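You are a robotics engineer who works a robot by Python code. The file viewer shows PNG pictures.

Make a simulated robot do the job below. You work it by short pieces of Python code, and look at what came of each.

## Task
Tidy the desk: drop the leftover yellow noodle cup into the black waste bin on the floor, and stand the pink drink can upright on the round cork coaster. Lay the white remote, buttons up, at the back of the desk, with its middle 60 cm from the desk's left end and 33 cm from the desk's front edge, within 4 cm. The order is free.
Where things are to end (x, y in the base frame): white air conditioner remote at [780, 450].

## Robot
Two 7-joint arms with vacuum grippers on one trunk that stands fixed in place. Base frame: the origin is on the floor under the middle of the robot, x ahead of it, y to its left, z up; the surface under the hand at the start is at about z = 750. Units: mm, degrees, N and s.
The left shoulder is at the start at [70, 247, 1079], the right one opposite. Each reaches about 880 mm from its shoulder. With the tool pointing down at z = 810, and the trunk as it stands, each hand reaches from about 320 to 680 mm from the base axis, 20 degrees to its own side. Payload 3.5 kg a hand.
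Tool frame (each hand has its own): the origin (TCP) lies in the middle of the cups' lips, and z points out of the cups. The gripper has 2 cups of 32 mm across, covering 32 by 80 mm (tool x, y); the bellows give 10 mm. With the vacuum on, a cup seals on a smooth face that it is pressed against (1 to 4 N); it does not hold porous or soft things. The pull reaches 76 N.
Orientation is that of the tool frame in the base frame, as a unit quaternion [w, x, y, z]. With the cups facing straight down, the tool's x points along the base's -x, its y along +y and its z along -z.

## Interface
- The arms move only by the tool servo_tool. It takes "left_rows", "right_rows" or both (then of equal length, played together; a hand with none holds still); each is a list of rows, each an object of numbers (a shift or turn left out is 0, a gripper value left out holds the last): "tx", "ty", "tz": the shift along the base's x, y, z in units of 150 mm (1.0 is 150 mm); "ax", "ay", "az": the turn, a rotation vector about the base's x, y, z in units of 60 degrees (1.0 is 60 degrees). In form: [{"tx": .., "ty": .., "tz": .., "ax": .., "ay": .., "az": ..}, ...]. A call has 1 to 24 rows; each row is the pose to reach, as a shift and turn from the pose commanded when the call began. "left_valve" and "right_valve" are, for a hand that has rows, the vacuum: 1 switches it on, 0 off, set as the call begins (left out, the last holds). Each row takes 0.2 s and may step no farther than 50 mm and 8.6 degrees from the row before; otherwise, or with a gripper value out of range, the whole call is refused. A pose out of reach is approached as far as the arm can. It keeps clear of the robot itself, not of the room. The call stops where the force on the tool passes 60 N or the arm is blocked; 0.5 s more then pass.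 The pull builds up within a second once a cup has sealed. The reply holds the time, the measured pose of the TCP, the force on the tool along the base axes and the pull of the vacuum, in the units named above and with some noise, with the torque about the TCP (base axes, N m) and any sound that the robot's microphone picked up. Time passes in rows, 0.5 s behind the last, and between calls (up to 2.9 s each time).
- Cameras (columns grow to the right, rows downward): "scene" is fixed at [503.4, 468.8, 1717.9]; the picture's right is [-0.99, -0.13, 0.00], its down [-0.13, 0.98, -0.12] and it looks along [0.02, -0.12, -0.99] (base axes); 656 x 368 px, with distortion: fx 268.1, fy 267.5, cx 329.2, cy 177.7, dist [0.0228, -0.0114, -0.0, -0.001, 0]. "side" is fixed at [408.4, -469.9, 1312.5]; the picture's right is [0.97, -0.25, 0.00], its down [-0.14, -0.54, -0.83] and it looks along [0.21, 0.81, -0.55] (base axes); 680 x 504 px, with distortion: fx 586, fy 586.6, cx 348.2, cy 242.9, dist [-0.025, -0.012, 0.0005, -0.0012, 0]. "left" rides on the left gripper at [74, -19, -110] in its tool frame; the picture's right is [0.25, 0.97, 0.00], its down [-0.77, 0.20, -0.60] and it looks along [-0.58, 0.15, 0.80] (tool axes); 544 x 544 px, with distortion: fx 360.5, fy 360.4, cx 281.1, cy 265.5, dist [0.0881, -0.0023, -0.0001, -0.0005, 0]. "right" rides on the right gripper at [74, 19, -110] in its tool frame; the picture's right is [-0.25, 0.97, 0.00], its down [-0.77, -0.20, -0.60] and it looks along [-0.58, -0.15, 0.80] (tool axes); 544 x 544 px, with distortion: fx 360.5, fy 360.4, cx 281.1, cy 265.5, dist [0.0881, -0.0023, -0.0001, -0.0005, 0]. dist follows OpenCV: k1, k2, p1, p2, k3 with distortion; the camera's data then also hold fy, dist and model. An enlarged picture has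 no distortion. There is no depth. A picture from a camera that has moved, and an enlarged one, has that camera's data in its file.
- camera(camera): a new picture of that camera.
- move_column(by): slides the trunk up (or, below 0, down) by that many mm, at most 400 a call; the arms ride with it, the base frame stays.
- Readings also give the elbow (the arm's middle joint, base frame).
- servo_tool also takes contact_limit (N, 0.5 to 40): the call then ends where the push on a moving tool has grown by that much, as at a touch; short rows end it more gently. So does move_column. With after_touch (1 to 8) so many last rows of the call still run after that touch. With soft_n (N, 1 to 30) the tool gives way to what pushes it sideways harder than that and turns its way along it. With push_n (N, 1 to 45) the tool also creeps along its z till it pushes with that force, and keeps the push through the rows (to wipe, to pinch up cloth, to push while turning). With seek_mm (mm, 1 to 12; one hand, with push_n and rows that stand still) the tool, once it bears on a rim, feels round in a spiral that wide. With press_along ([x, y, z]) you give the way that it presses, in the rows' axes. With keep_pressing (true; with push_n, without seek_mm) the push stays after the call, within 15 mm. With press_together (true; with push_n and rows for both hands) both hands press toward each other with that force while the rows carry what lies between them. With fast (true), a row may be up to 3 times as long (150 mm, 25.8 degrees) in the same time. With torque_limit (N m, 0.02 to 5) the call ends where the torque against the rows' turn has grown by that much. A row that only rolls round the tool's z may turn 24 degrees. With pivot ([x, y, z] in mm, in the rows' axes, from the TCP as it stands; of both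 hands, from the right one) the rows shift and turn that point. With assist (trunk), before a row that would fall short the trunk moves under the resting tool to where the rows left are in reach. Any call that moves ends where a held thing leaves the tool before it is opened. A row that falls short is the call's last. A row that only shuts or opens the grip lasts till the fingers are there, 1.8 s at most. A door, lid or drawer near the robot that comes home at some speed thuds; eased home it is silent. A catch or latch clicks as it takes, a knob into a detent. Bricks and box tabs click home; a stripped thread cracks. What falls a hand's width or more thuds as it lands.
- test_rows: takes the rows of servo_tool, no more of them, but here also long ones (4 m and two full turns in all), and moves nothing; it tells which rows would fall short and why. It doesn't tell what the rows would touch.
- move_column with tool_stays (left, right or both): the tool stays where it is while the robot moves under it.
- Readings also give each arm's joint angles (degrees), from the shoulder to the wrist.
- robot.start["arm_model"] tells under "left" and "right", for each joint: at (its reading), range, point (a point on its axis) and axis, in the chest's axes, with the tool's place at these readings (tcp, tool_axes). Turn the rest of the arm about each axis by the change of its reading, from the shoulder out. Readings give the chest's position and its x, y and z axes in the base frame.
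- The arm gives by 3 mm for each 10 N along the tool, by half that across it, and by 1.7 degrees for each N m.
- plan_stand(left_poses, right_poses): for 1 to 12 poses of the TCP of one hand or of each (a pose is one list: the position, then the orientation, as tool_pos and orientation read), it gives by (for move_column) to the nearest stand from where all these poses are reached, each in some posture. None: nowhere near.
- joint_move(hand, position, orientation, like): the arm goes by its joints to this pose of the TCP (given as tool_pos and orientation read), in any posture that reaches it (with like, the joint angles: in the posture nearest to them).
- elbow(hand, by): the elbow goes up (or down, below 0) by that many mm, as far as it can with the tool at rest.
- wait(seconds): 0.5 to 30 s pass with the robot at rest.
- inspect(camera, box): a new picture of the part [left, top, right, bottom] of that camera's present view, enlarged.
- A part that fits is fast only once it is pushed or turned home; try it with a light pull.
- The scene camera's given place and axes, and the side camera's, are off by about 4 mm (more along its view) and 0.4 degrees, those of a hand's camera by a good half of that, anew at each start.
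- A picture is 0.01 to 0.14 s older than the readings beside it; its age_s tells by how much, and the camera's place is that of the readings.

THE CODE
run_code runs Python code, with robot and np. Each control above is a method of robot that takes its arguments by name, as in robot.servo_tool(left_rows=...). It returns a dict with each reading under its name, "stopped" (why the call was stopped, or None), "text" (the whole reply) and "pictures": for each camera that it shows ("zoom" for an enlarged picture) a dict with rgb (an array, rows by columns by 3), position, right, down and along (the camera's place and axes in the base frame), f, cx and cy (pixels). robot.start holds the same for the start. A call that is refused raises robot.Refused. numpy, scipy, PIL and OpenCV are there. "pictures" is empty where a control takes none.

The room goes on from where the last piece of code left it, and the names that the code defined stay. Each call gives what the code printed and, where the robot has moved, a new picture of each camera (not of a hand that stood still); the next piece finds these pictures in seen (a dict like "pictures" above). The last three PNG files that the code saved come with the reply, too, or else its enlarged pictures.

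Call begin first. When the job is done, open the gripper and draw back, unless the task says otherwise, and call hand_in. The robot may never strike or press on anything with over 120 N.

Request:
begin()

```text
The code runs in /workdir/runs/start0.
clock: 0.0
left_tool_pos: [426.8, 471.3, 1024.4]
left_orientation: [0.0, 0.0, 1.0, 0.0]
left_contact_force: [0.4, 0.0, 0.0]
left_torque: [0.02, -0.01, 0.01]
left_pull: 0.1
left_joint angles: [142.8, -7.6, -63.7, 108.4, -54.8, -44.0, -12.6]
left_elbow: [296.4, 227.5, 1359.9]
right_tool_pos: [451.7, 76.7, 1086.1]
right_orientation: [-0.001, 0.0, 1.0, 0.0]
right_contact_force: [0.4, 0.4, -0.3]
right_torque: [-0.02, -0.04, 0.02]
right_pull: 0.0
right_joint angles: [143.4, -9.3, 66.5, 80.9, 65.3, -57.0, 1.8]
right_elbow: [288.6, -161.2, 1350.8]
trunk travel left (down, up): [-575.0, 265.0]
chest position: [-0.5, -0.0, 1078.9]
chest axes: [[1.0, -0.0002, -0.0001], [0.0002, 1.0, -0.0002], [0.0001, 0.0002, 1.0]]
at 0 s; pictures: scene, right, left, side
```

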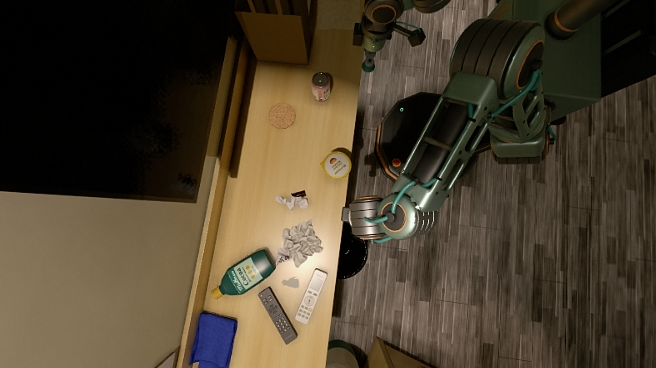

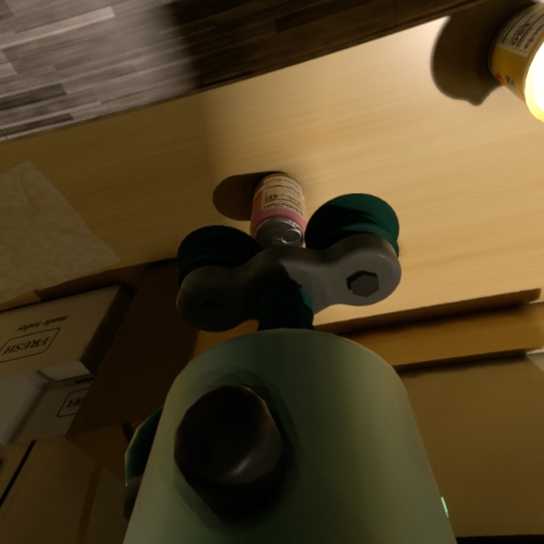

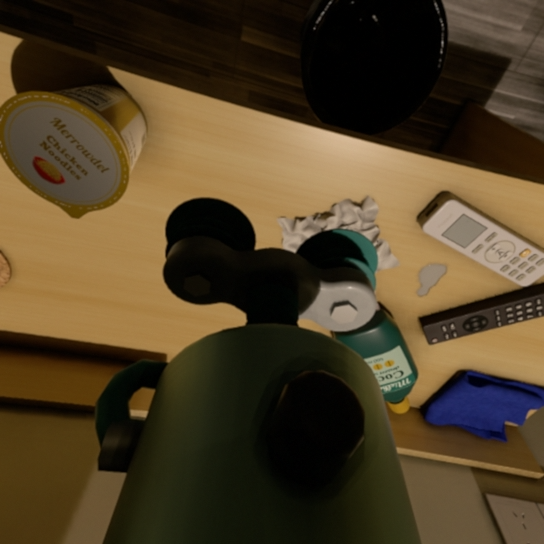

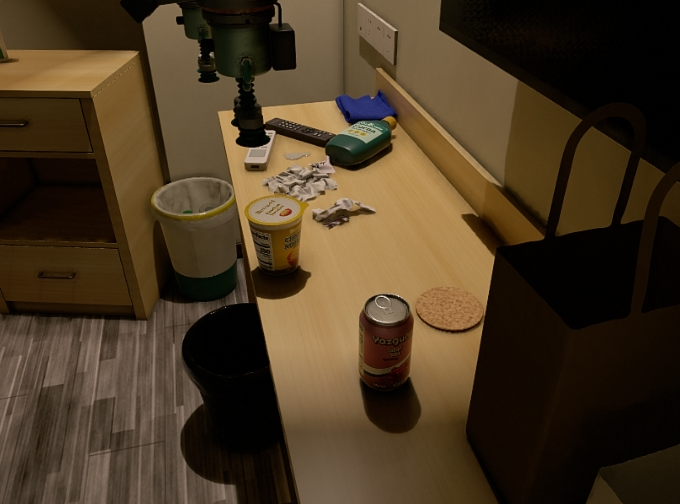

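```python
import json
print({k:v for k,v in robot.start.items() if k not in('pictures','text')})
for k,p in robot.start['pictures'].items():
    print(k,{a:b for a,b in p.items() if a!='rgb'})
from PIL import Image
def save(p,name): Image.fromarray(np.asarray(p['rgb']).astype(np.uint8)).save(name)
r1=robot.inspect(camera='scene',box=[250,50,380,200])
r2=robot.inspect(camera='scene',box=[180,180,400,368])
r3=robot.inspect(camera='side',box=[220,170,500,420])
print({a:b for a,b in r1['pictures']['zoom'].items() if a!='rgb'})
print(r1['text'])
```

```text
{'stopped': None, 'clock': 0.0, 'left_tool_pos': [426.8, 471.3, 1024.4], 'left_orientation': [0.0, 0.0, 1.0, 0.0], 'left_contact_force': [0.4, 0.0, 0.0], 'left_torque': [0.02, -0.01, 0.01], 'left_pull': 0.1, 'left_joint angles': [142.8, -7.6, -63.7, 108.4, -54.8, -44.0, -12.6], 'left_elbow': [296.4, 227.5, 1359.9], 'right_tool_pos': [451.7, 76.7, 1086.1], 'right_orientation': [-0.001, 0.0, 1.0, 0.0], 'right_contact_force': [0.4, 0.4, -0.3], 'right_torque': [-0.02, -0.04, 0.02], 'right_pull': 0.0, 'right_joint angles': [143.4, -9.3, 66.5, 80.9, 65.3, -57.0, 1.8], 'right_elbow': [288.6, -161.2, 1350.8], 'trunk travel left (down, up)': [-575.0, 265.0], 'chest position': [-0.5, -0.0, 1078.9], 'chest axes': [[1.0, -0.0002, -0.0001], [0.0002, 1.0, -0.0002], [0.0001, 0.0002, 1.0]], 'arm_model': {'left': {'at': [142.79, -7.59, -63.74, 108.43, -54.77, -43.96, -12.59], 'range': [[-66.0, 170.0], [-23.0, 147.0], [-147.0, 147.0], [2.0, 144.0], [-84.0, 84.0], [-115.0, 115.0], [-172.0, 172.0]], 'point': [[69.8, 174.0, 0.1], [69.8, 246.5, 0.1], [134.1, 232.4, 84.7], [297.1, 227.0, 276.8], [373.4, 458.4, 192.4], [426.1, 470.3, 136.5], [426.1, 470.4, 81.5]], 'axis': [[0.0, -1.0, -0.0002], [-0.7966, -0.0001, 0.6046], [-0.5993, 0.1321, -0.7896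], [-0.679, 0.4385, 0.5888], [0.7026, 0.1557, 0.6943], [0.2178, -0.976, -0.0015], [0.0002, -0.0015, 1.0]], 'slides': [False, False, False, False, False, False, False], 'tcp': [426.0, 470.6, -53.5], 'tool_axes': [[-1.0, 0.0, 0.0002], [0.0, 1.0, 0.0015], [-0.0002, 0.0015, -1.0]]}, 'right': {'at': [143.44, -9.25, 66.49, 80.92, 65.28, -57.04, 1.79], 'range': [[-66.0, 170.0], [-23.0, 147.0], [-147.0, 147.0], [2.0, 144.0], [-84.0, 84.0], [-115.0, 115.0], [-172.0, 172.0]], 'point': [[69.8, -174.4, 0.1], [69.8, -246.9, 0.0], [132.8, -229.7, 85.0], [287.1, -161.3, 272.2], [386.6, 74.5, 240.3], [451.7, 76.6, 198.1], [451.7, 76.6, 143.1]], 'axis': [[0.0, -1.0, -0.0002], [0.8033, 0.0001, -0.5956], [0.5878, 0.1607, 0.7929], [-0.7748, 0.3937, 0.4947], [-0.5438, -0.0158, -0.8391], [0.031, -0.9995, -0.0012], [0.0001, 0.0012, -1.0]], 'slides': [False, False, False, False, False, False, False], 'tcp': [451.7, 76.8, 8.1], 'tool_axes': [[-1.0, 0.0002, -0.0001], [0.0002, 1.0, 0.0012], [0.0001, 0.0012, -1.0]]}}}
scene {'position': array([ 503.4,  468.8, 1717.9]), 'right': array([-0.992 , -0.1261,  0.    ]), 'down': array([-0.1251,  0.9844, -0.1235]), 'along': array([ 0.0156, -0.1225, -0.9923]), 'f': 268.1, 'cx': 329.2, 'cy': 177.7, 'fy': 267.5, 'dist': array([ 0.0228, -0.0114, -0.    , -0.001 ,  0.    ]), 'model': 'radial', 'age_s': 0.101}
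right {'position': array([ 378.8,   95.8, 1194.7]), 'right': array([0.2543, 0.9671, 0.0019]), 'down': array([ 0.7711, -0.2039,  0.6031]), 'along': array([ 0.5836, -0.1519, -0.7976]), 'f': 360.5, 'cx': 281.1, 'cy': 265.5, 'fy': 360.4, 'dist': array([ 0.0881, -0.0023, -0.0001, -0.0005,  0.    ]), 'model': 'radial', 'age_s': 0.094}
left {'position': array([ 353.3,  450.7, 1135. ]), 'right': array([-2.519e-01,  9.678e-01,  7.000e-04]), 'down': array([0.7716, 0.2003, 0.6038]), 'along': array([ 0.5842,  0.1526, -0.7972]), 'f': 360.5, 'cx': 281.1, 'cy': 265.5, 'fy': 360.4, 'dist': array([ 0.0881, -0.0023, -0.0001, -0.0005,  0.    ]), 'model': 'radial', 'age_s': 0.097}
side {'position': array([ 408.4, -469.9, 1312.5]), 'right': array([ 0.9679, -0.2512,  0.    ]), 'down': array([-0.1389, -0.5353, -0.8331]), 'along': array([ 0.2093,  0.8064, -0.5531]), 'f': 586.0, 'cx': 348.2, 'cy': 242.9, 'fy': 586.6, 'dist': array([-0.025 , -0.012 ,  0.0005, -0.0012,  0.    ]), 'model': 'radial', 'age_s': 0.091}
{'position': array([ 503.4,  468.8, 1717.9]), 'right': array([-0.992 , -0.1261,  0.    ]), 'down': array([-0.1251,  0.9844, -0.1235]), 'along': array([ 0.0156, -0.1225, -0.9923]), 'f': 668.0, 'cx': 363.0, 'cy': 317.3, 'age_s': 0.101}
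2.49 times; it has an f, cx and cy of its own
at 0 s; pictures: 002_zoom.png, 003_zoom.png, 004_zoom.png
```

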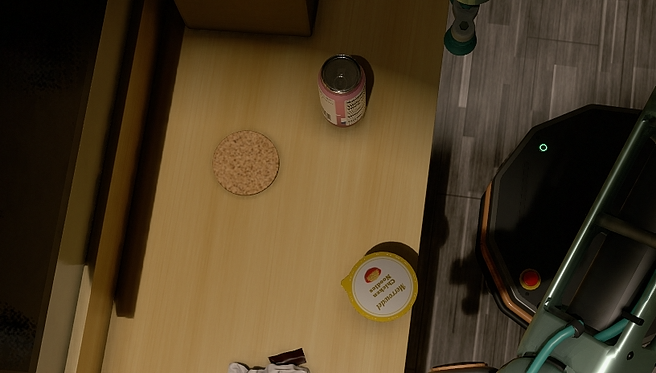

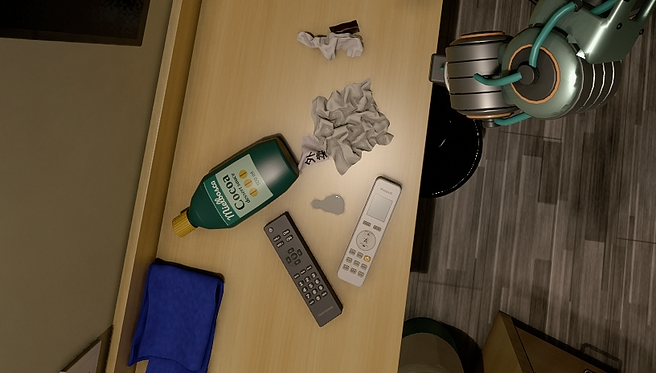

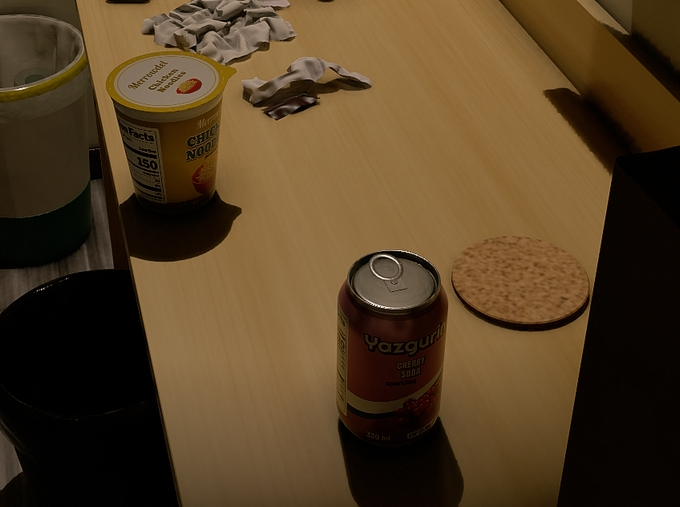

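```python
import cv2
from scipy.spatial.transform import Rotation as Rot
def Kd(p):
    K=np.array([[p['f'],0,p['cx']],[0,p.get('fy',p['f']),p['cy']],[0,0,1.]])
    d=np.array(p.get('dist',np.zeros(5)),float)
    return K,d
def ray(p,u,v):
    K,d=Kd(p)
    x,y=cv2.undistortPoints(np.array([[[u,v]]],float),K,d)[0,0]
    r=x*np.array(p['right'])+y*np.array(p['down'])+np.array(p['along'])
    return np.array(p['position'],float),r/np.linalg.norm(r)
def onz(p,u,v,z):
    o,r=ray(p,u,v); return o+r*(z-o[2])/r[2]
def proj(p,X):
    K,d=Kd(p)
    R=np.array([p['right'],p['down'],p['along']])
    Xc=(np.atleast_2d(X)-np.array(p['position']))@R.T
    return cv2.projectPoints(Xc.astype(float),np.zeros(3),np.zeros(3),K,d)[0][:,0]
def tri(*obs):
    A=np.zeros((3,3));b=np.zeros(3);rs=[]
    for p,u,v in obs:
        o,r=ray(p,u,v);M=np.eye(3)-np.outer(r,r);A+=M;b+=M@o;rs.append((o,M))
    X=np.linalg.solve(A,b)
    return X.round(1),[round(float(np.linalg.norm(M@(X-o))),1) for o,M in rs]
def zoom(cam,box): return robot.inspect(camera=cam,box=box)['pictures']['zoom']
def bright(p,name,g=0.6,s=1):
    a=(255*(np.asarray(p['rgb'])/255.)**g).astype(np.uint8)
    im=Image.fromarray(a)
    if s!=1: im=im.resize((int(im.width*s),int(im.height*s)),Image.BICUBIC)
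    im.save(name)
S=robot.start['pictures']
z1=r1['pictures']['zoom'];z2=r2['pictures']['zoom'];z3=r3['pictures']['zoom']
print('can top',tri((z1,341,74),(z3,393,279)))
print('coaster',tri((z1,246,162),(z3,520,279)))
print('cup top',tri((z1,384,286),(z3,166,80)))
print('remote',onz(z2,388,180,770),onz(z2,351,282,770))
print('edge',onz(z1,445,50,750),onz(z1,407,360,750),onz(z2,400,360,750))
zc=zoom('side',[330,270,440,400]); bright(zc,'a.png')
zr=zoom('scene',[280,260,345,330]); bright(zr,'b.png',0.8,1.5)
zs=zoom('scene',[290,60,350,110]); bright(zs,'c.png',0.6,1.5)
```

```text
can top (array([587.8,  38.6, 863.2]), [0.3, 0.3])
coaster (array([721.5, 139.4, 753.5]), [0.5, 0.5])
cup top (array([494.7, 317.7, 854.1]), [0.2, 0.2])
remote [507.33393661 671.34563846 770.        ] [547.27569239 842.50881723 770.        ]
edge [445.79734664 -77.19982794 750.        ] [447.52627117 403.1107318  750.        ] [449.48295883 962.53198908 750.        ]
at 0 s; pictures: a.png, b.png, c.png
```

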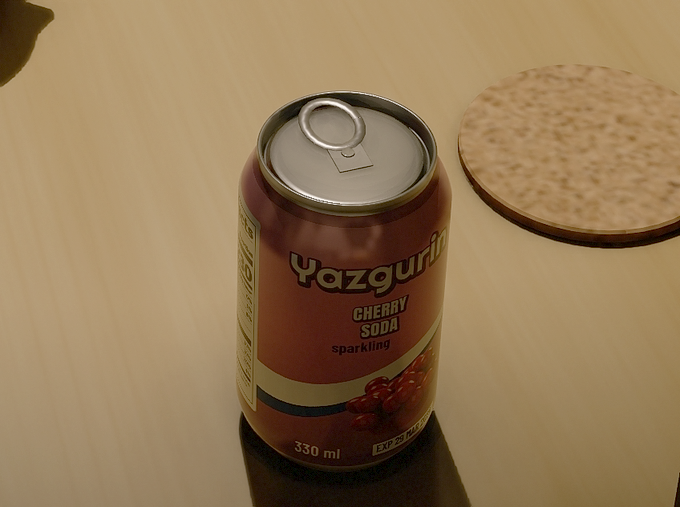

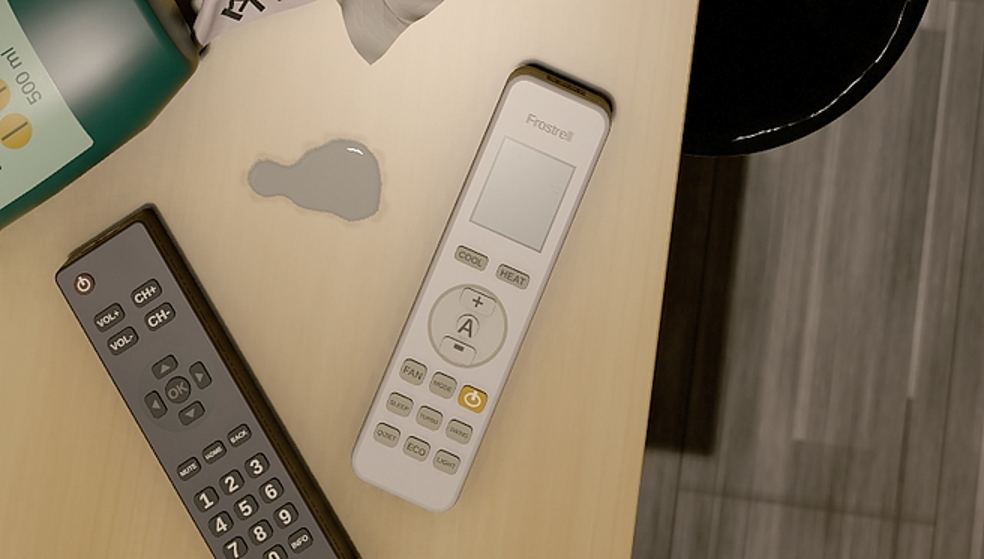

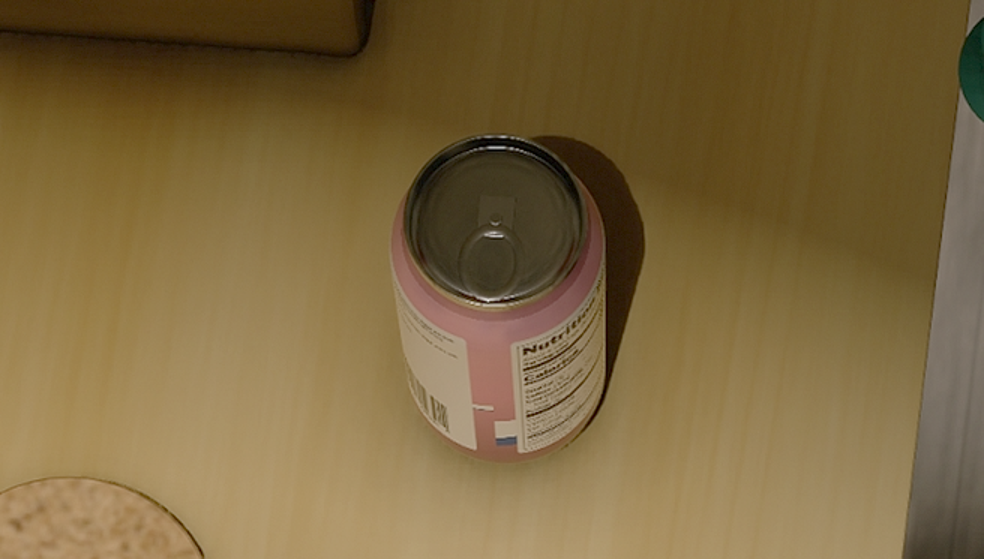

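```python
zb=zoom('side',[150,270,330,490]); bright(zb,'a.png',0.45,1.3)
zl=zoom('left',[260,0,480,160]); bright(zl,'b.png',0.45,1.3)
zb2=zoom('scene',[310,200,400,300]); bright(zb2,'c.png',0.45,1.3)
print(zb['rgb'].shape,zl['rgb'].shape,zb2['rgb'].shape)
```

```text
(507, 680, 3) (544, 544, 3) (373, 656, 3)
at 0 s; pictures: a.png, b.png, c.png
```

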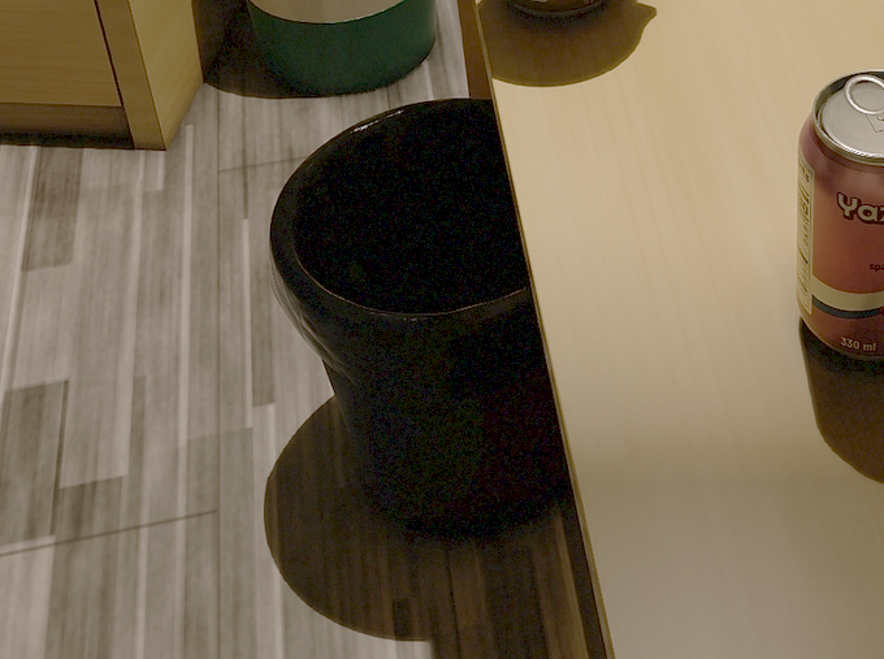

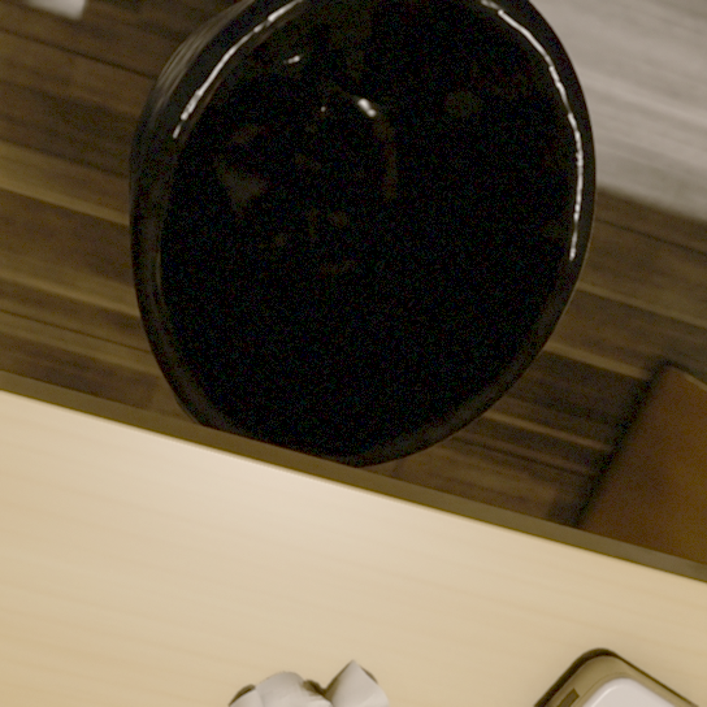

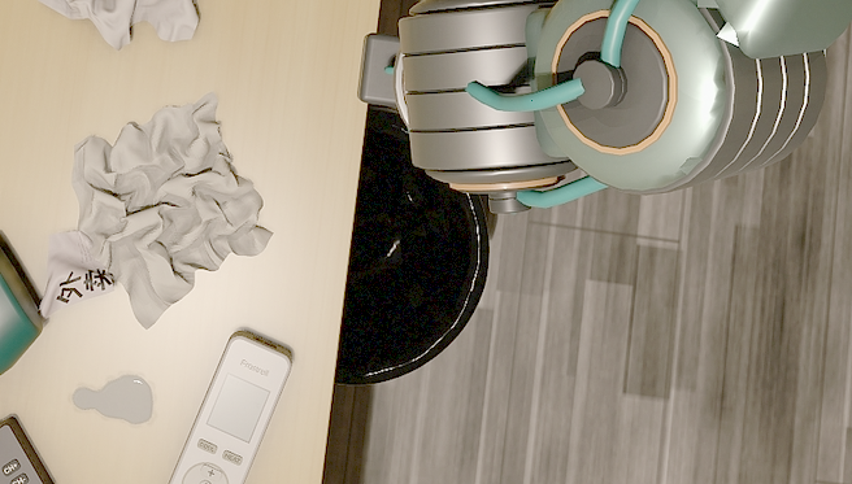

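```python
from scipy.optimize import least_squares
obs=[(zb,u/1.3,v/1.3) for u,v in [(375,125),(400,113),(300,262),(340,298),(400,315),(460,310),(520,292)]]+\
 [(zl,u/1.3,v/1.3) for u,v in [(178,132),(215,72),(285,10),(495,8),(550,65),(578,150),(573,255),(162,250),(170,350)]]+\
 [(zb2,u/1.3,v/1.3) for u,v in [(472,200),(478,250),(462,315),(420,360),(370,377)]]
def res(q): return [np.hypot(*(onz(p,u,v,q[2])[:2]-q[:2]))-q[3] for p,u,v in obs]
f=least_squares(res,[420,600,300,120]);print(f.x,np.round(f.fun,1))
# remote
zrs=zoom('side',[225,115,305,185]); bright(zrs,'a.png',0.8,1.3)
zrl=zoom('left',[400,170,544,314]); bright(zrl,'b.png',0.8,1.5)
zcl=zoom('left',[0,60,170,230]); bright(zcl,'c.png',0.8,1.5)
```

```text
[424.37868881 662.16239766 296.1059956  131.55646747] [-4.4 -1.3  0.1  0.5  0.5 -3.  -2.8  1.3 -0.1 -2.1 -5.7 -4.9 -4.2 -0.6
 -3.3  5.8  5.4  2.7  5.1  6.2  4.8]
at 0 s; pictures: a.png, b.png, c.png
```

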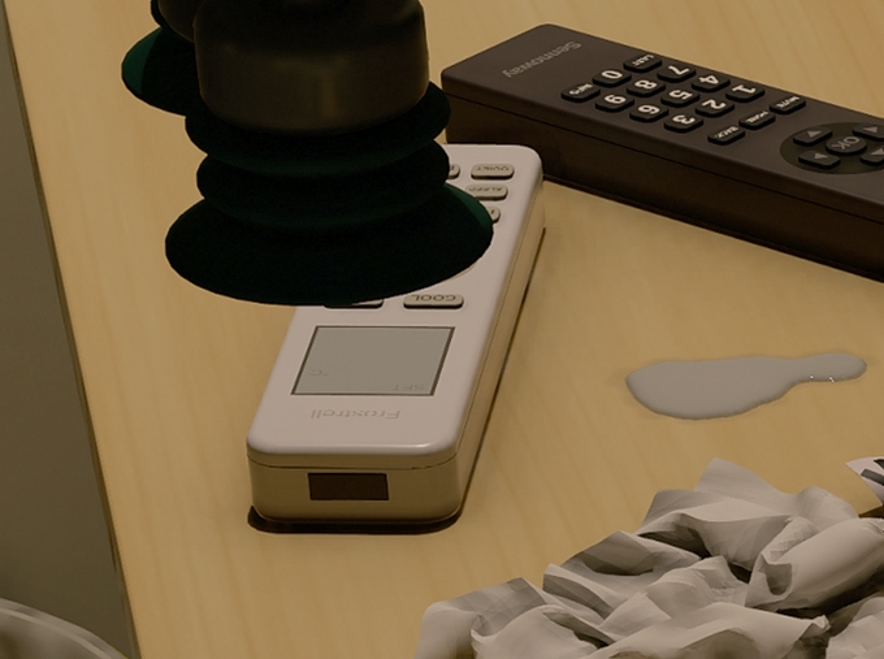

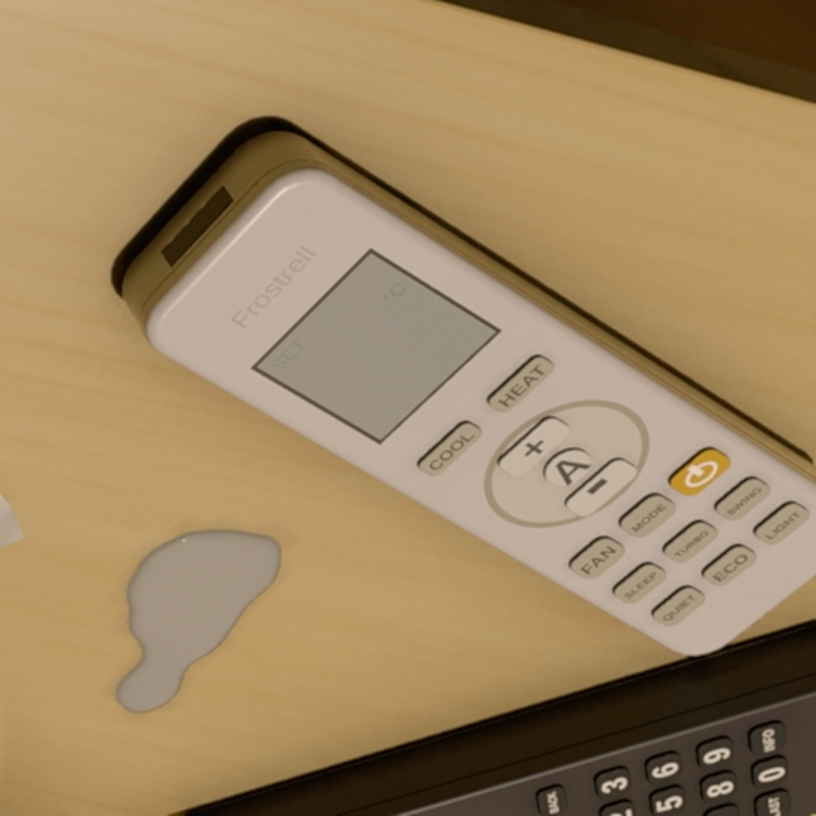

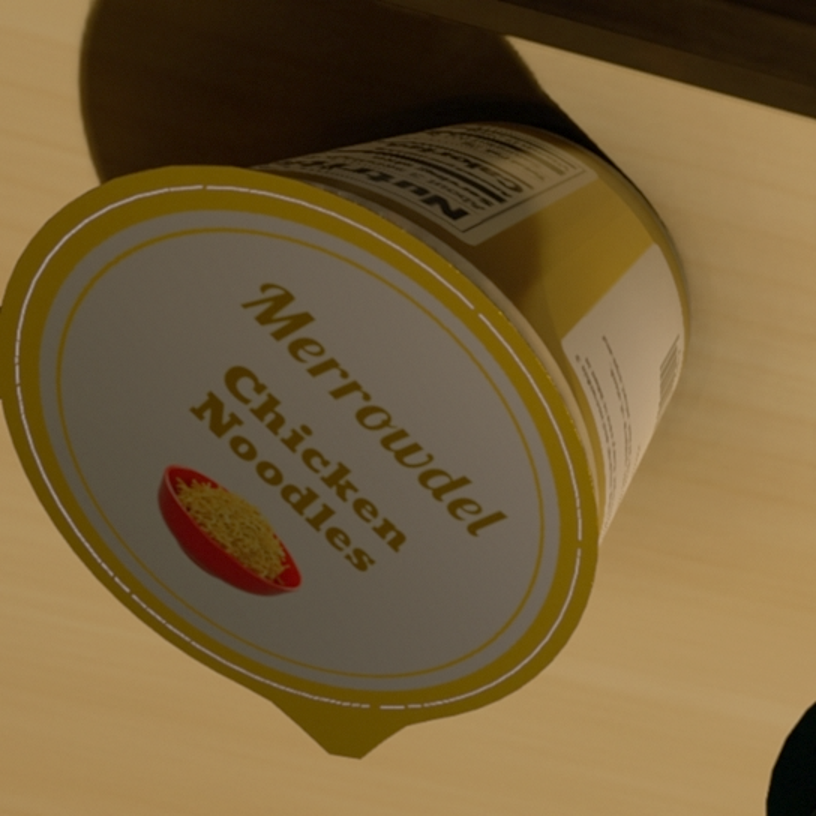

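```python
# display corners: (left cam /1.5), (side /1.3), (scene /1.5)
C={'TR':[(371,250),(293,394),(575,167)],'TL':[(253,368),(433,395),(505,137)],'BL':[(380,443),(454,327),(471,220)],'BR':[(500,330),(316,326),(541,252)]}
D={}
for k,(a,b,c) in C.items():
    D[k],e=tri((zrl,a[0]/1.5,a[1]/1.5),(zrs,b[0]/1.3,b[1]/1.3),(zr,c[0]/1.5,c[1]/1.5));print(k,D[k],e)
zt=np.mean([d[2] for d in D.values()])
for n,(u,v) in dict(top=(562,92),bot=(400,497),cool=(471,258),heat=(512,276),coolTop=(474,249),heatTop=(515,267),tl=(508,80),tr=(610,118)).items(): print(n,onz(zr,u/1.5,v/1.5,zt).round(1))
pts=[(205,187),(475,310),(580,545),(375,707),(130,598),(17,380),(70,235)]
obs=[(zcl,u/1.5,v/1.5) for u,v in pts]
for z in (850,854,858):
    f=least_squares(lambda q:[np.hypot(*(onz(p,u,v,z)[:2]-q[:2]))-q[2] for p,u,v in obs],[490,320,45]);print(z,f.x,f.fun.round(1))
Q=[0,0,1,0]
print(robot.plan_stand(left_poses=[[494,318,850]+Q,[494,318,950]+Q])['text'])
for z in (700,600,500,450,400):
    print(z,robot.plan_stand(left_poses=[[370,660,z]+Q])['text'])
print(robot.plan_stand(left_poses=[[520,715,770]+Q,[780,410,770]+Q])['text'])
print(robot.plan_stand(left_poses=[[780,410,770]+Q])['text'])
```

```text
TR [495.3 702.8 768.7] [4.3, 3.7, 1.9]
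TL [526.3 694.1 769. ] [4.3, 3.7, 2.2]
BL [536.1 729.3 769.5] [4.4, 3.8, 2.0]
BR [505.  738.6 768.9] [4.5, 4.0, 2.0]
top [504.5 675.  769. ]
bot [550.1 844.5 769. ]
cool [533.7 746.7 769. ]
heat [515.6 751.7 769. ]
coolTop [532.9 743.  769. ]
heatTop [514.9 748.  769. ]
tl [527.9 673.  769. ]
tr [482.9 683.  769. ]
850 [502.55575417 314.80015421  43.7648582 ] [ 0.2  0.1 -0.  -0.2  0.4 -0.3 -0.2]
854 [500.46093656 316.70752047  43.15061457] [ 0.2  0.1 -0.  -0.2  0.4 -0.3 -0.1]
858 [498.36611896 318.61488673  42.53637095] [ 0.2  0.1 -0.  -0.2  0.4 -0.2 -0.1]
by: 0.0
700 by: 0.0
600 by: -100.0
500 by: -200.0
450 by: -300.0
400 by: -300.0
by: None
by: None
at 0 s; pictures: scene, side
```

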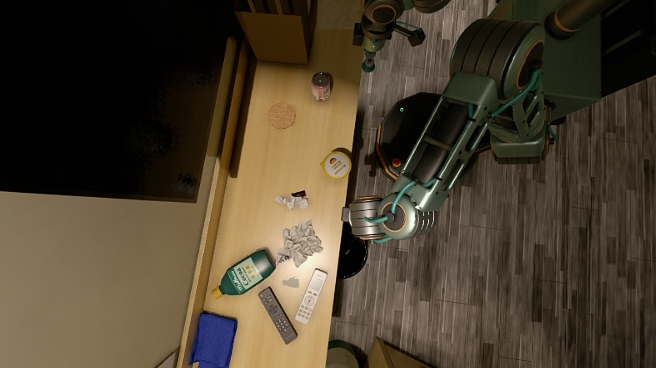

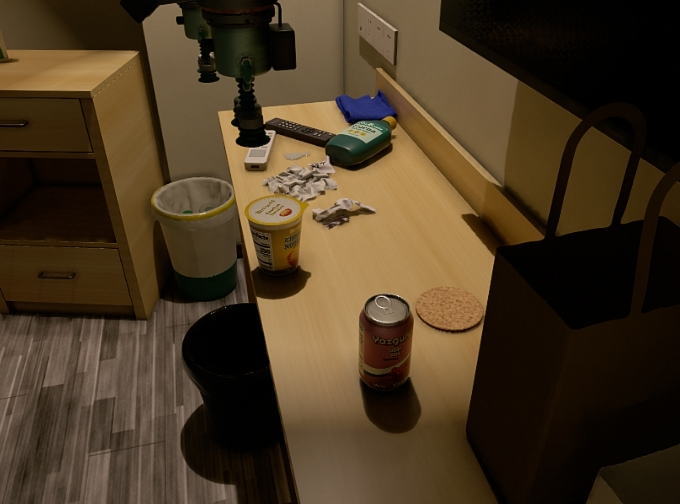

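```python
AM=robot.start['arm_model']
def fk(hand,q,chest=np.array([-0.5,0,1078.9]),full=False):
    m=AM[hand];R=np.eye(3);t=np.zeros(3);pts=[]
    for i in range(7):
        a=np.array(m['axis'][i]);a=a/np.linalg.norm(a);p=np.array(m['point'][i])
        pts.append(R@p+t+chest)
        Ri=Rot.from_rotvec(a*np.radians(q[i]-m['at'][i])).as_matrix()
        t=R@(p-Ri@p)+t;R=R@Ri
    P=R@np.array(m['tcp'])+t+chest;Rt=R@np.array(m['tool_axes']).T
    return (P,Rt,np.array(pts)) if full else (P,Rt)
def ik(hand,P,Rt,cz=1078.9,q0=None,n=8,margin=3):
    m=AM[hand];lo,hi=np.array(m['range']).T;lo=lo+margin;hi=hi-margin;ch=np.array([-0.5,0,cz]);out=[]
    rng=np.random.default_rng(0)
    for k in range(n):
        s=np.clip(q0 if (k==0 and q0 is not None) else (m['at'] if k<=1 else rng.uniform(lo,hi)),lo+.01,hi-.01)
        def r(q):
            p,R=fk(hand,q,ch);return np.r_[p-P,Rot.from_matrix(R@Rt.T).as_rotvec()*300]
        f=least_squares(r,s,bounds=(lo,hi),max_nfev=60)
        out.append((round(float(np.linalg.norm(f.fun)),1),f.x.round(0)))
    out.sort(key=lambda x:x[0]);return out
def Rdown(yaw): return Rot.from_euler('z',yaw,degrees=True).as_matrix()@np.diag([-1.,1,-1])
def quat(R):
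    x,y,z,w=Rot.from_matrix(R).as_quat();return [float(w),float(x),float(y),float(z)]
def mat(q): return Rot.from_quat([q[1],q[2],q[3],q[0]]).as_matrix()
for P in ([714,431,769],[730,430,769],[745,420,769],[760,400,769],[700,430,769],[680,430,769],[510,693,769]):
    print(P,robot.plan_stand(left_poses=[P+quat(Rdown(-70))])['text'],[(cz,ik('left',np.array(P),Rdown(-70),cz,n=3)[0][0]) for cz in (1079,1000,950,900,850)])
zt1=zoom('scene',[130,100,330,300]);bright(zt1,'a.png',0.55,1.5)
zt2=zoom('side',[380,0,680,300]);bright(zt2,'b.png',0.55,1.3)
```

```text
[714, 431, 769] by: None [(1079, 0.0), (1000, 0.0), (950, 0.0), (900, 0.0), (850, 0.0)]
[730, 430, 769] by: None [(1079, 2.0), (1000, 0.0), (950, 0.0), (900, 0.0), (850, 0.4)]
[745, 420, 769] by: None [(1079, 12.0), (1000, 4.3), (950, 3.3), (900, 5.3), (850, 10.4)]
[760, 400, 769] by: None [(1079, 20.3), (1000, 12.6), (950, 11.7), (900, 13.7), (850, 18.7)]
[700, 430, 769] by: -100.0 [(1079, 0.0), (1000, 0.0), (950, 0.0), (900, 0.0), (850, 0.0)]
[680, 430, 769] by: -100.0 [(1079, 0.0), (1000, 10.5), (950, 12.3), (900, 0.0), (850, 0.0)]
[510, 693, 769] by: -100.0 [(1079, 0.6), (1000, 0.0), (950, 0.0), (900, 0.0), (850, 0.0)]
at 0 s; pictures: scene, side, a.png, b.png
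```

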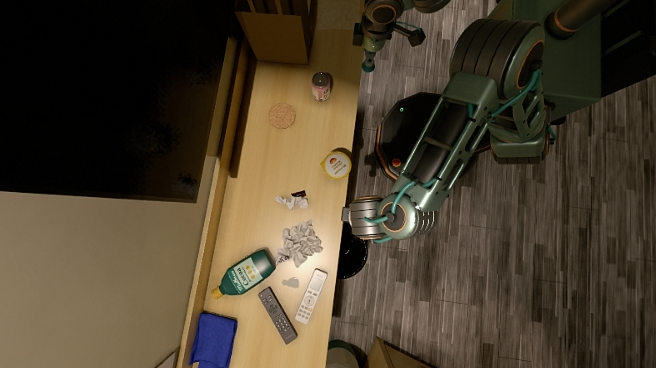

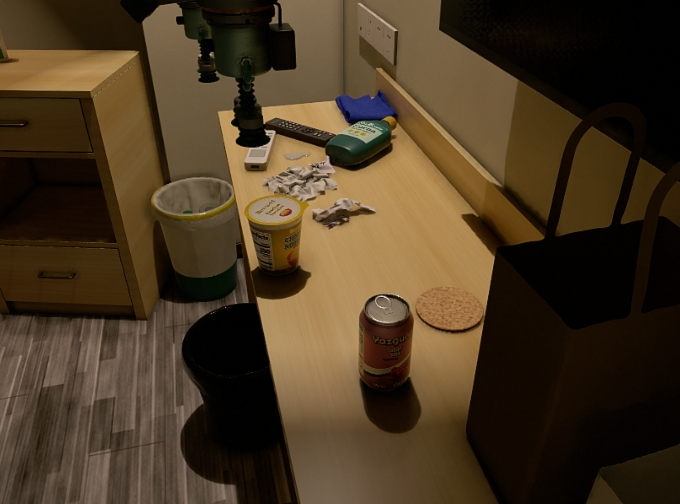

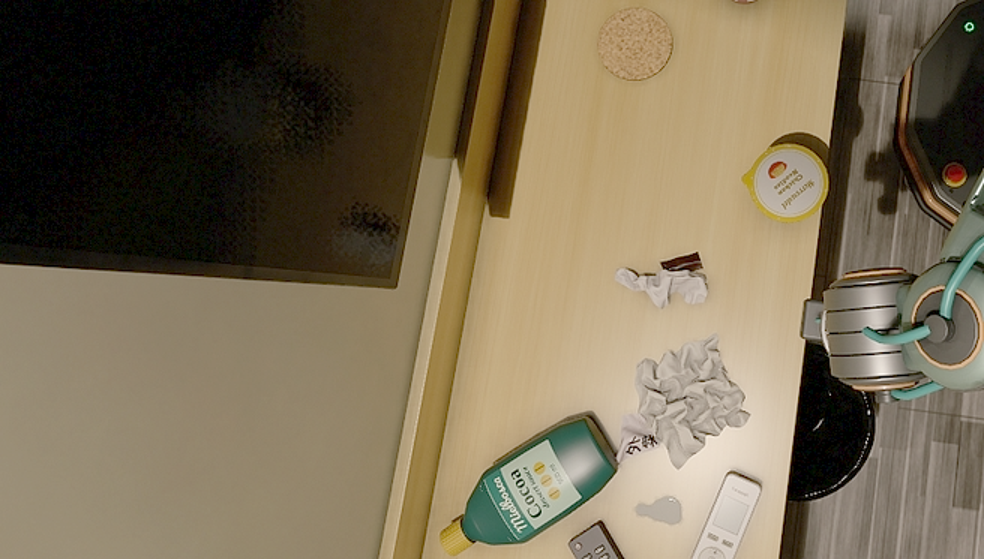

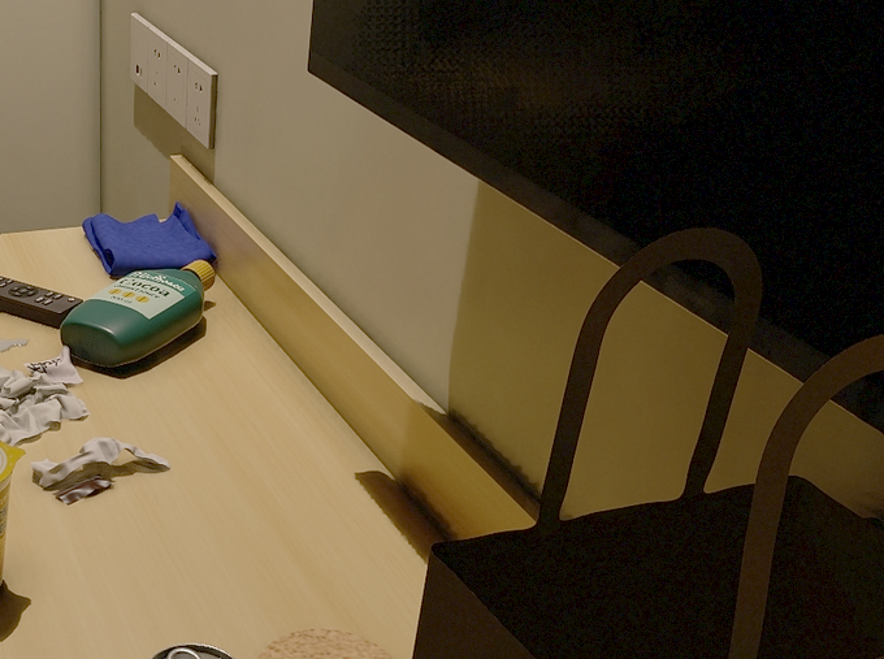

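```python
print('TV corner',tri((zt1,396/1.5,288/1.5),(zt2,308/1.3,72/1.3)))
print('back',onz(zt1,470/1.5,290/1.5,750),onz(zt1,428/1.5,520/1.5,750),onz(zt2,385/1.3,465/1.3,750),onz(zt2,260/1.3,325/1.3,750))
print('scrap',[onz(zt1,u/1.5,v/1.5,755).round() for u,v in [(616,275),(660,307),(707,298),(698,253),(637,365),(715,337),(590,412),(560,425)]])
print('desk left end',onz(S['side'],218,111,750),onz(S['side'],335,101,750))
print('bag',tri((S['scene'],236,13),(S['side'],497,248)),onz(S['scene'],256,61,750),onz(S['scene'],307,66,750),onz(S['side'],467,432,750))
print('cup',tri((z1,384,286),(z3,166,80)))
for cz in (-100,):
  for P in ([700,430,769],[705,430,769],[710,430,769],[700,410,769],[710,400,769],[720,400,769],[700,450,769]):
    print(P,[robot.plan_stand(left_poses=[P+quat(Rdown(y))])['text'] for y in (-70,110,0)])
```

```text
TV corner (array([ 821.3,  490.3, 1064.9]), [2.8, 2.8])
back [884.40648258 490.10814922 750.        ] [886.52043609 775.84867767 750.        ] [881.46621321 395.68136416 750.        ] [877.77822083 701.08189472 750.        ]
scrap [array([700., 448., 755.]), array([639., 481., 755.]), array([581., 462., 755.]), array([600., 406., 755.]), array([657., 556., 755.]), array([564., 509., 755.]), array([707., 621., 755.]), array([742., 641., 755.])]
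desk left end [ 447.16779112 1043.74733837  750.        ] [ 762.67005655 1038.49741281  750.        ]
bag (array([ 757. ,  -21.5, 1002.8]), [77.2, 77.2]) [852.84457506 -62.5227581  750.        ] [656.96026623 -67.73250337 750.        ] [655.59789224 -71.97911027 750.        ]
cup (array([494.7, 317.7, 854.1]), [0.2, 0.2])
[700, 430, 769] ['by: -100.0', 'by: -100.0', 'by: -100.0']
[705, 430, 769] ['by: None', 'by: None', 'by: None']
[710, 430, 769] ['by: None', 'by: None', 'by: None']
[700, 410, 769] ['by: -100.0', 'by: -100.0', 'by: -100.0']
[710, 400, 769] ['by: -100.0', 'by: -100.0', 'by: -100.0']
[720, 400, 769] ['by: None', 'by: None', 'by: None']
[700, 450, 769] ['by: None', 'by: None', 'by: None']
at 0 s; pictures: scene, side
```

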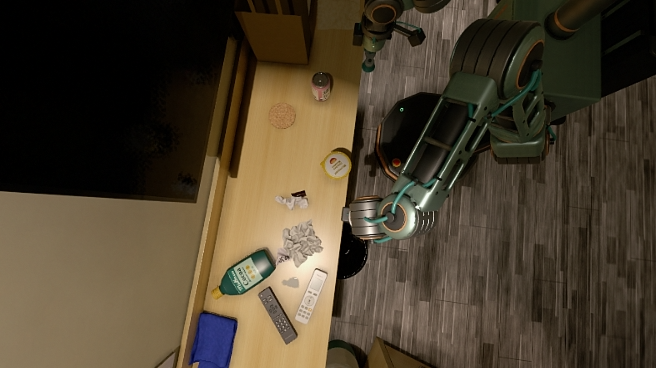

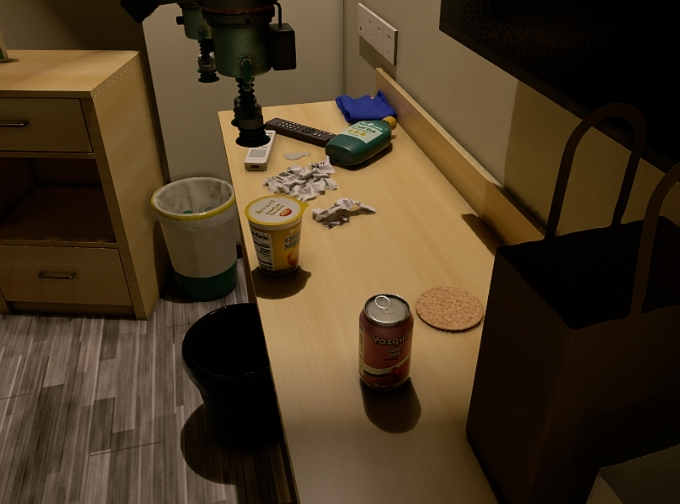

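```python
last=robot.start
def st(r,hand='left'):
    print('t',r['clock'],'stop',r['stopped'],'pos',r[hand+'_tool_pos'],'q',r[hand+'_orientation'],'F',r[hand+'_contact_force'],'T',r[hand+'_torque'],'pull',r[hand+'_pull'],'J',r[hand+'_joint angles'],'el',r[hand+'_elbow'],'chest',r['chest position'])
    for l in r['text'].split('\n'):
        if not l.startswith(('left_','right_','clock','chest','trunk','at ')): print('  >',l)
def mkrows(d,rv=np.zeros(3),step=35,astep=6,n=None):
    d=np.array(d,float);rv=np.array(rv,float)
    n=n or int(max(1,np.ceil(np.linalg.norm(d)/step),np.ceil(np.linalg.norm(rv)/astep)))
    return [dict(zip(('tx','ty','tz','ax','ay','az'),map(float,np.r_[d/150,rv/60]*(i+1)/n))) for i in range(n)]
def rel(d,rv=(0,0,0),hand='left',step=35,astep=6,n=None,show=True,**kw):
    global last
    last=robot.servo_tool(**{hand+'_rows':mkrows(d,rv,step,astep,n)},**kw)
    if show: st(last,hand)
    return last
def delta(P,R=None,hand='left'):
    d=np.array(P,float)-np.array(last[hand+'_tool_pos'])
    rv=np.zeros(3) if R is None else np.degrees(Rot.from_matrix(R@mat(last[hand+'_orientation']).T).as_rotvec())
    return d,rv
def goto(P,R=None,hand='left',**kw):
    d,rv=delta(P,R,hand);return rel(d,rv,hand,**kw)
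def test(P,R=None,hand='left'):
    d,rv=delta(P,R,hand);print(robot.test_rows(**{hand+'_rows':mkrows(d,rv)})['text'])
test([330,-260,1130],hand='right')
test([497,317,930])
```

```text
every row is in reach
every row is in reach
at 0 s; pictures: scene, side
```

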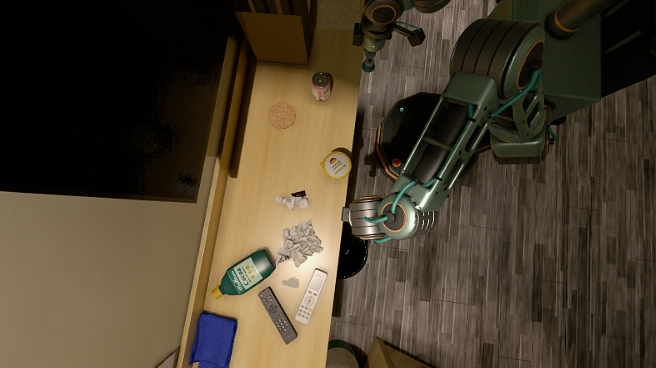

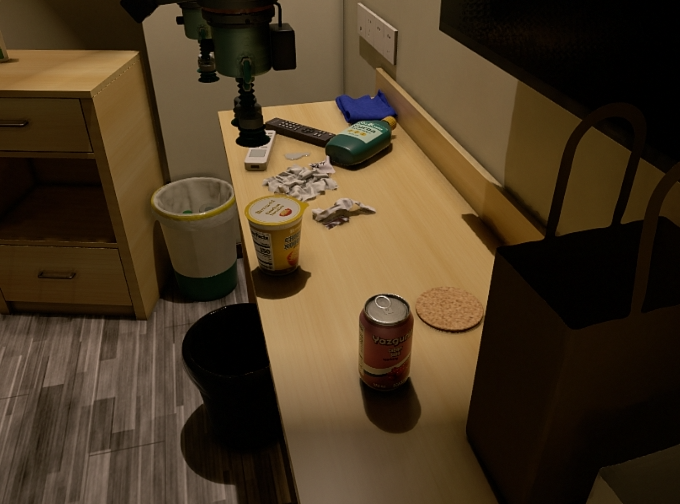

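```python
test([290,-280,1050],hand='right')
goto([290,-280,1050],hand='right')
goto([497,317,930])
```

```text
every row is in reach
t 3.2 stop None pos [292.2, -281.3, 1050.8] q [-0.002, 0.0, 1.0, 0.0] F [-0.4, 0.1, -0.3] T [0.03, 0.01, 0.0] pull 0.0 J [169.5, 52.0, 54.4, 144.0, 73.1, -51.2, -5.3] el [132.2, -512.2, 1310.8] chest [1.1, -0.4, 1078.8]
  > right joints allow a turn about the tool's z of: [0.0, 0.0]
t 4.9 stop None pos [496.3, 313.7, 931.0] q [-0.001, 0.0, 1.0, 0.001] F [0.6, 0.4, -0.4] T [0.02, 0.0, -0.06] pull 0.0 J [142.6, -14.2, -31.2, 111.9, -35.3, -34.1, 2.7] el [304.8, 174.6, 1341.8] chest [-0.4, -0.6, 1079.4]
  > left joints allow a turn about the tool's z of: [30.0, -180.0]
at 5 s; pictures: scene, right, left, side
```

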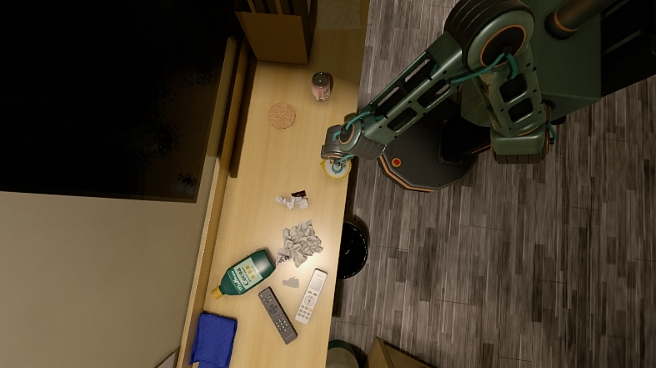

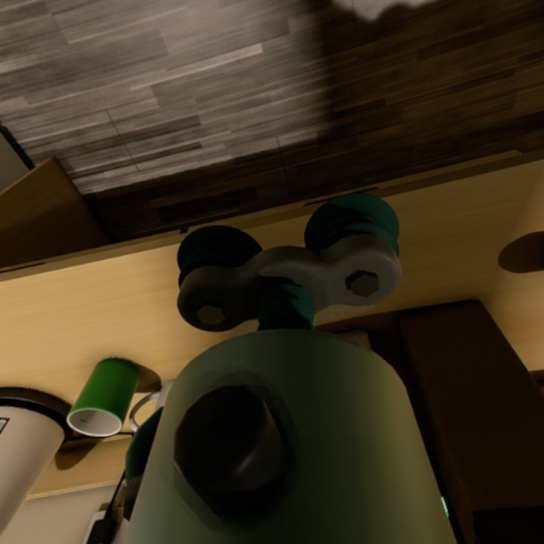

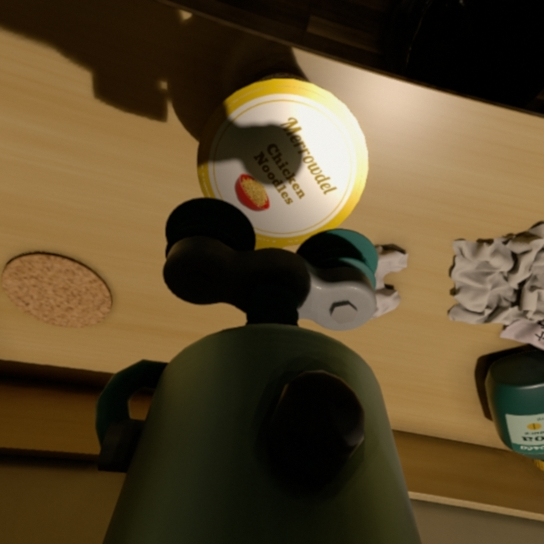

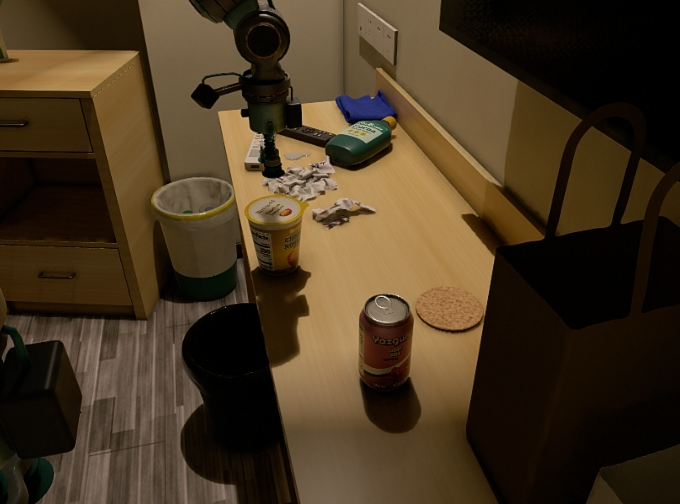

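```python
L1=seen['left']
zc2=zoom('left',[185,65,385,265]);bright(zc2,'a.png',1,1.5)
print(tri((zcl,230/1.5,530/1.5),(L1,253,191)))
```

```text
(array([515.2, 302.5, 851.6]), [0.3, 0.3])
at 5 s; pictures: a.png
```

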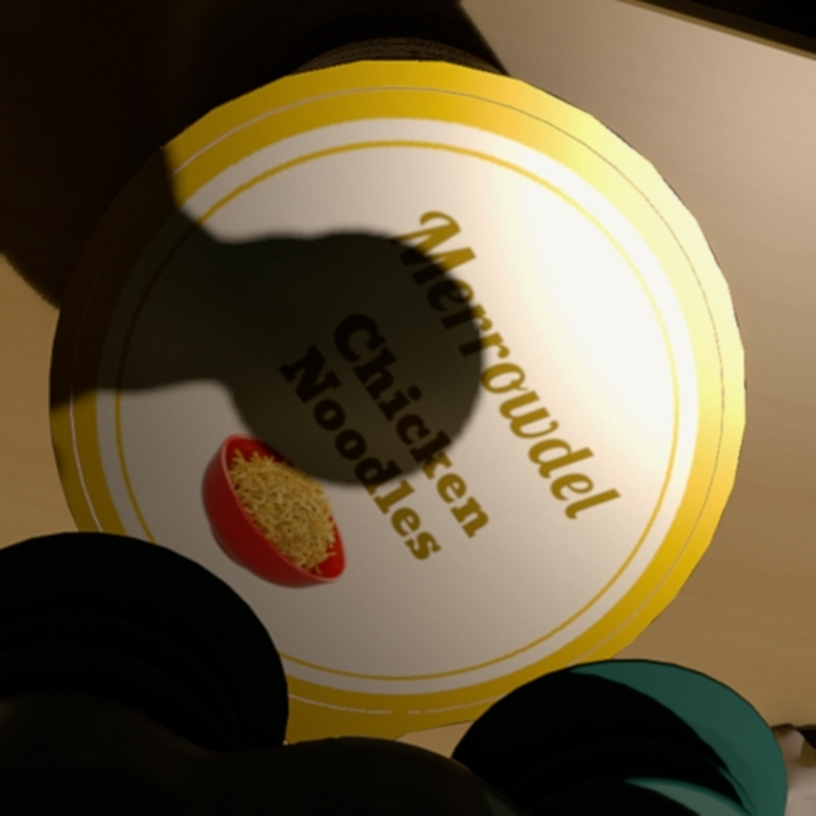

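```python
obs=[(zcl,u/1.5,v/1.5) for u,v in pts]+[(zc2,u/1.5,v/1.5) for u,v in [(400,87),(195,160),(73,420),(98,525),(385,712),(723,400),(650,195),(690,535)]]
f=least_squares(res,[500,316,852,43]);print(f.x,f.fun.round(1))
cupc=f.x
goto([cupc[0]-1,cupc[1],868],Rdown(0))
```

```text
[501.04052655 316.15167525 852.84919399  43.34119919] [ 0.1  0.1 -0.1 -0.2  0.4 -0.3 -0.2  0.1 -0.3 -0.   0.1  0.1 -0.2  0.4
 -0.2]
t 5.8 stop None pos [499.7, 315.4, 868.6] q [-0.001, 0.0, 1.0, 0.0] F [0.1, -0.5, 0.6] T [-0.03, -0.01, 0.03] pull 0.1 J [135.9, -11.2, -27.3, 111.8, -29.7, -26.7, 0.8] el [336.9, 191.1, 1311.5] chest [-0.1, -0.6, 1078.6]
  > left joints allow a turn about the tool's z of: [100.0, -190.0]
at 6 s; pictures: scene, left, side
```

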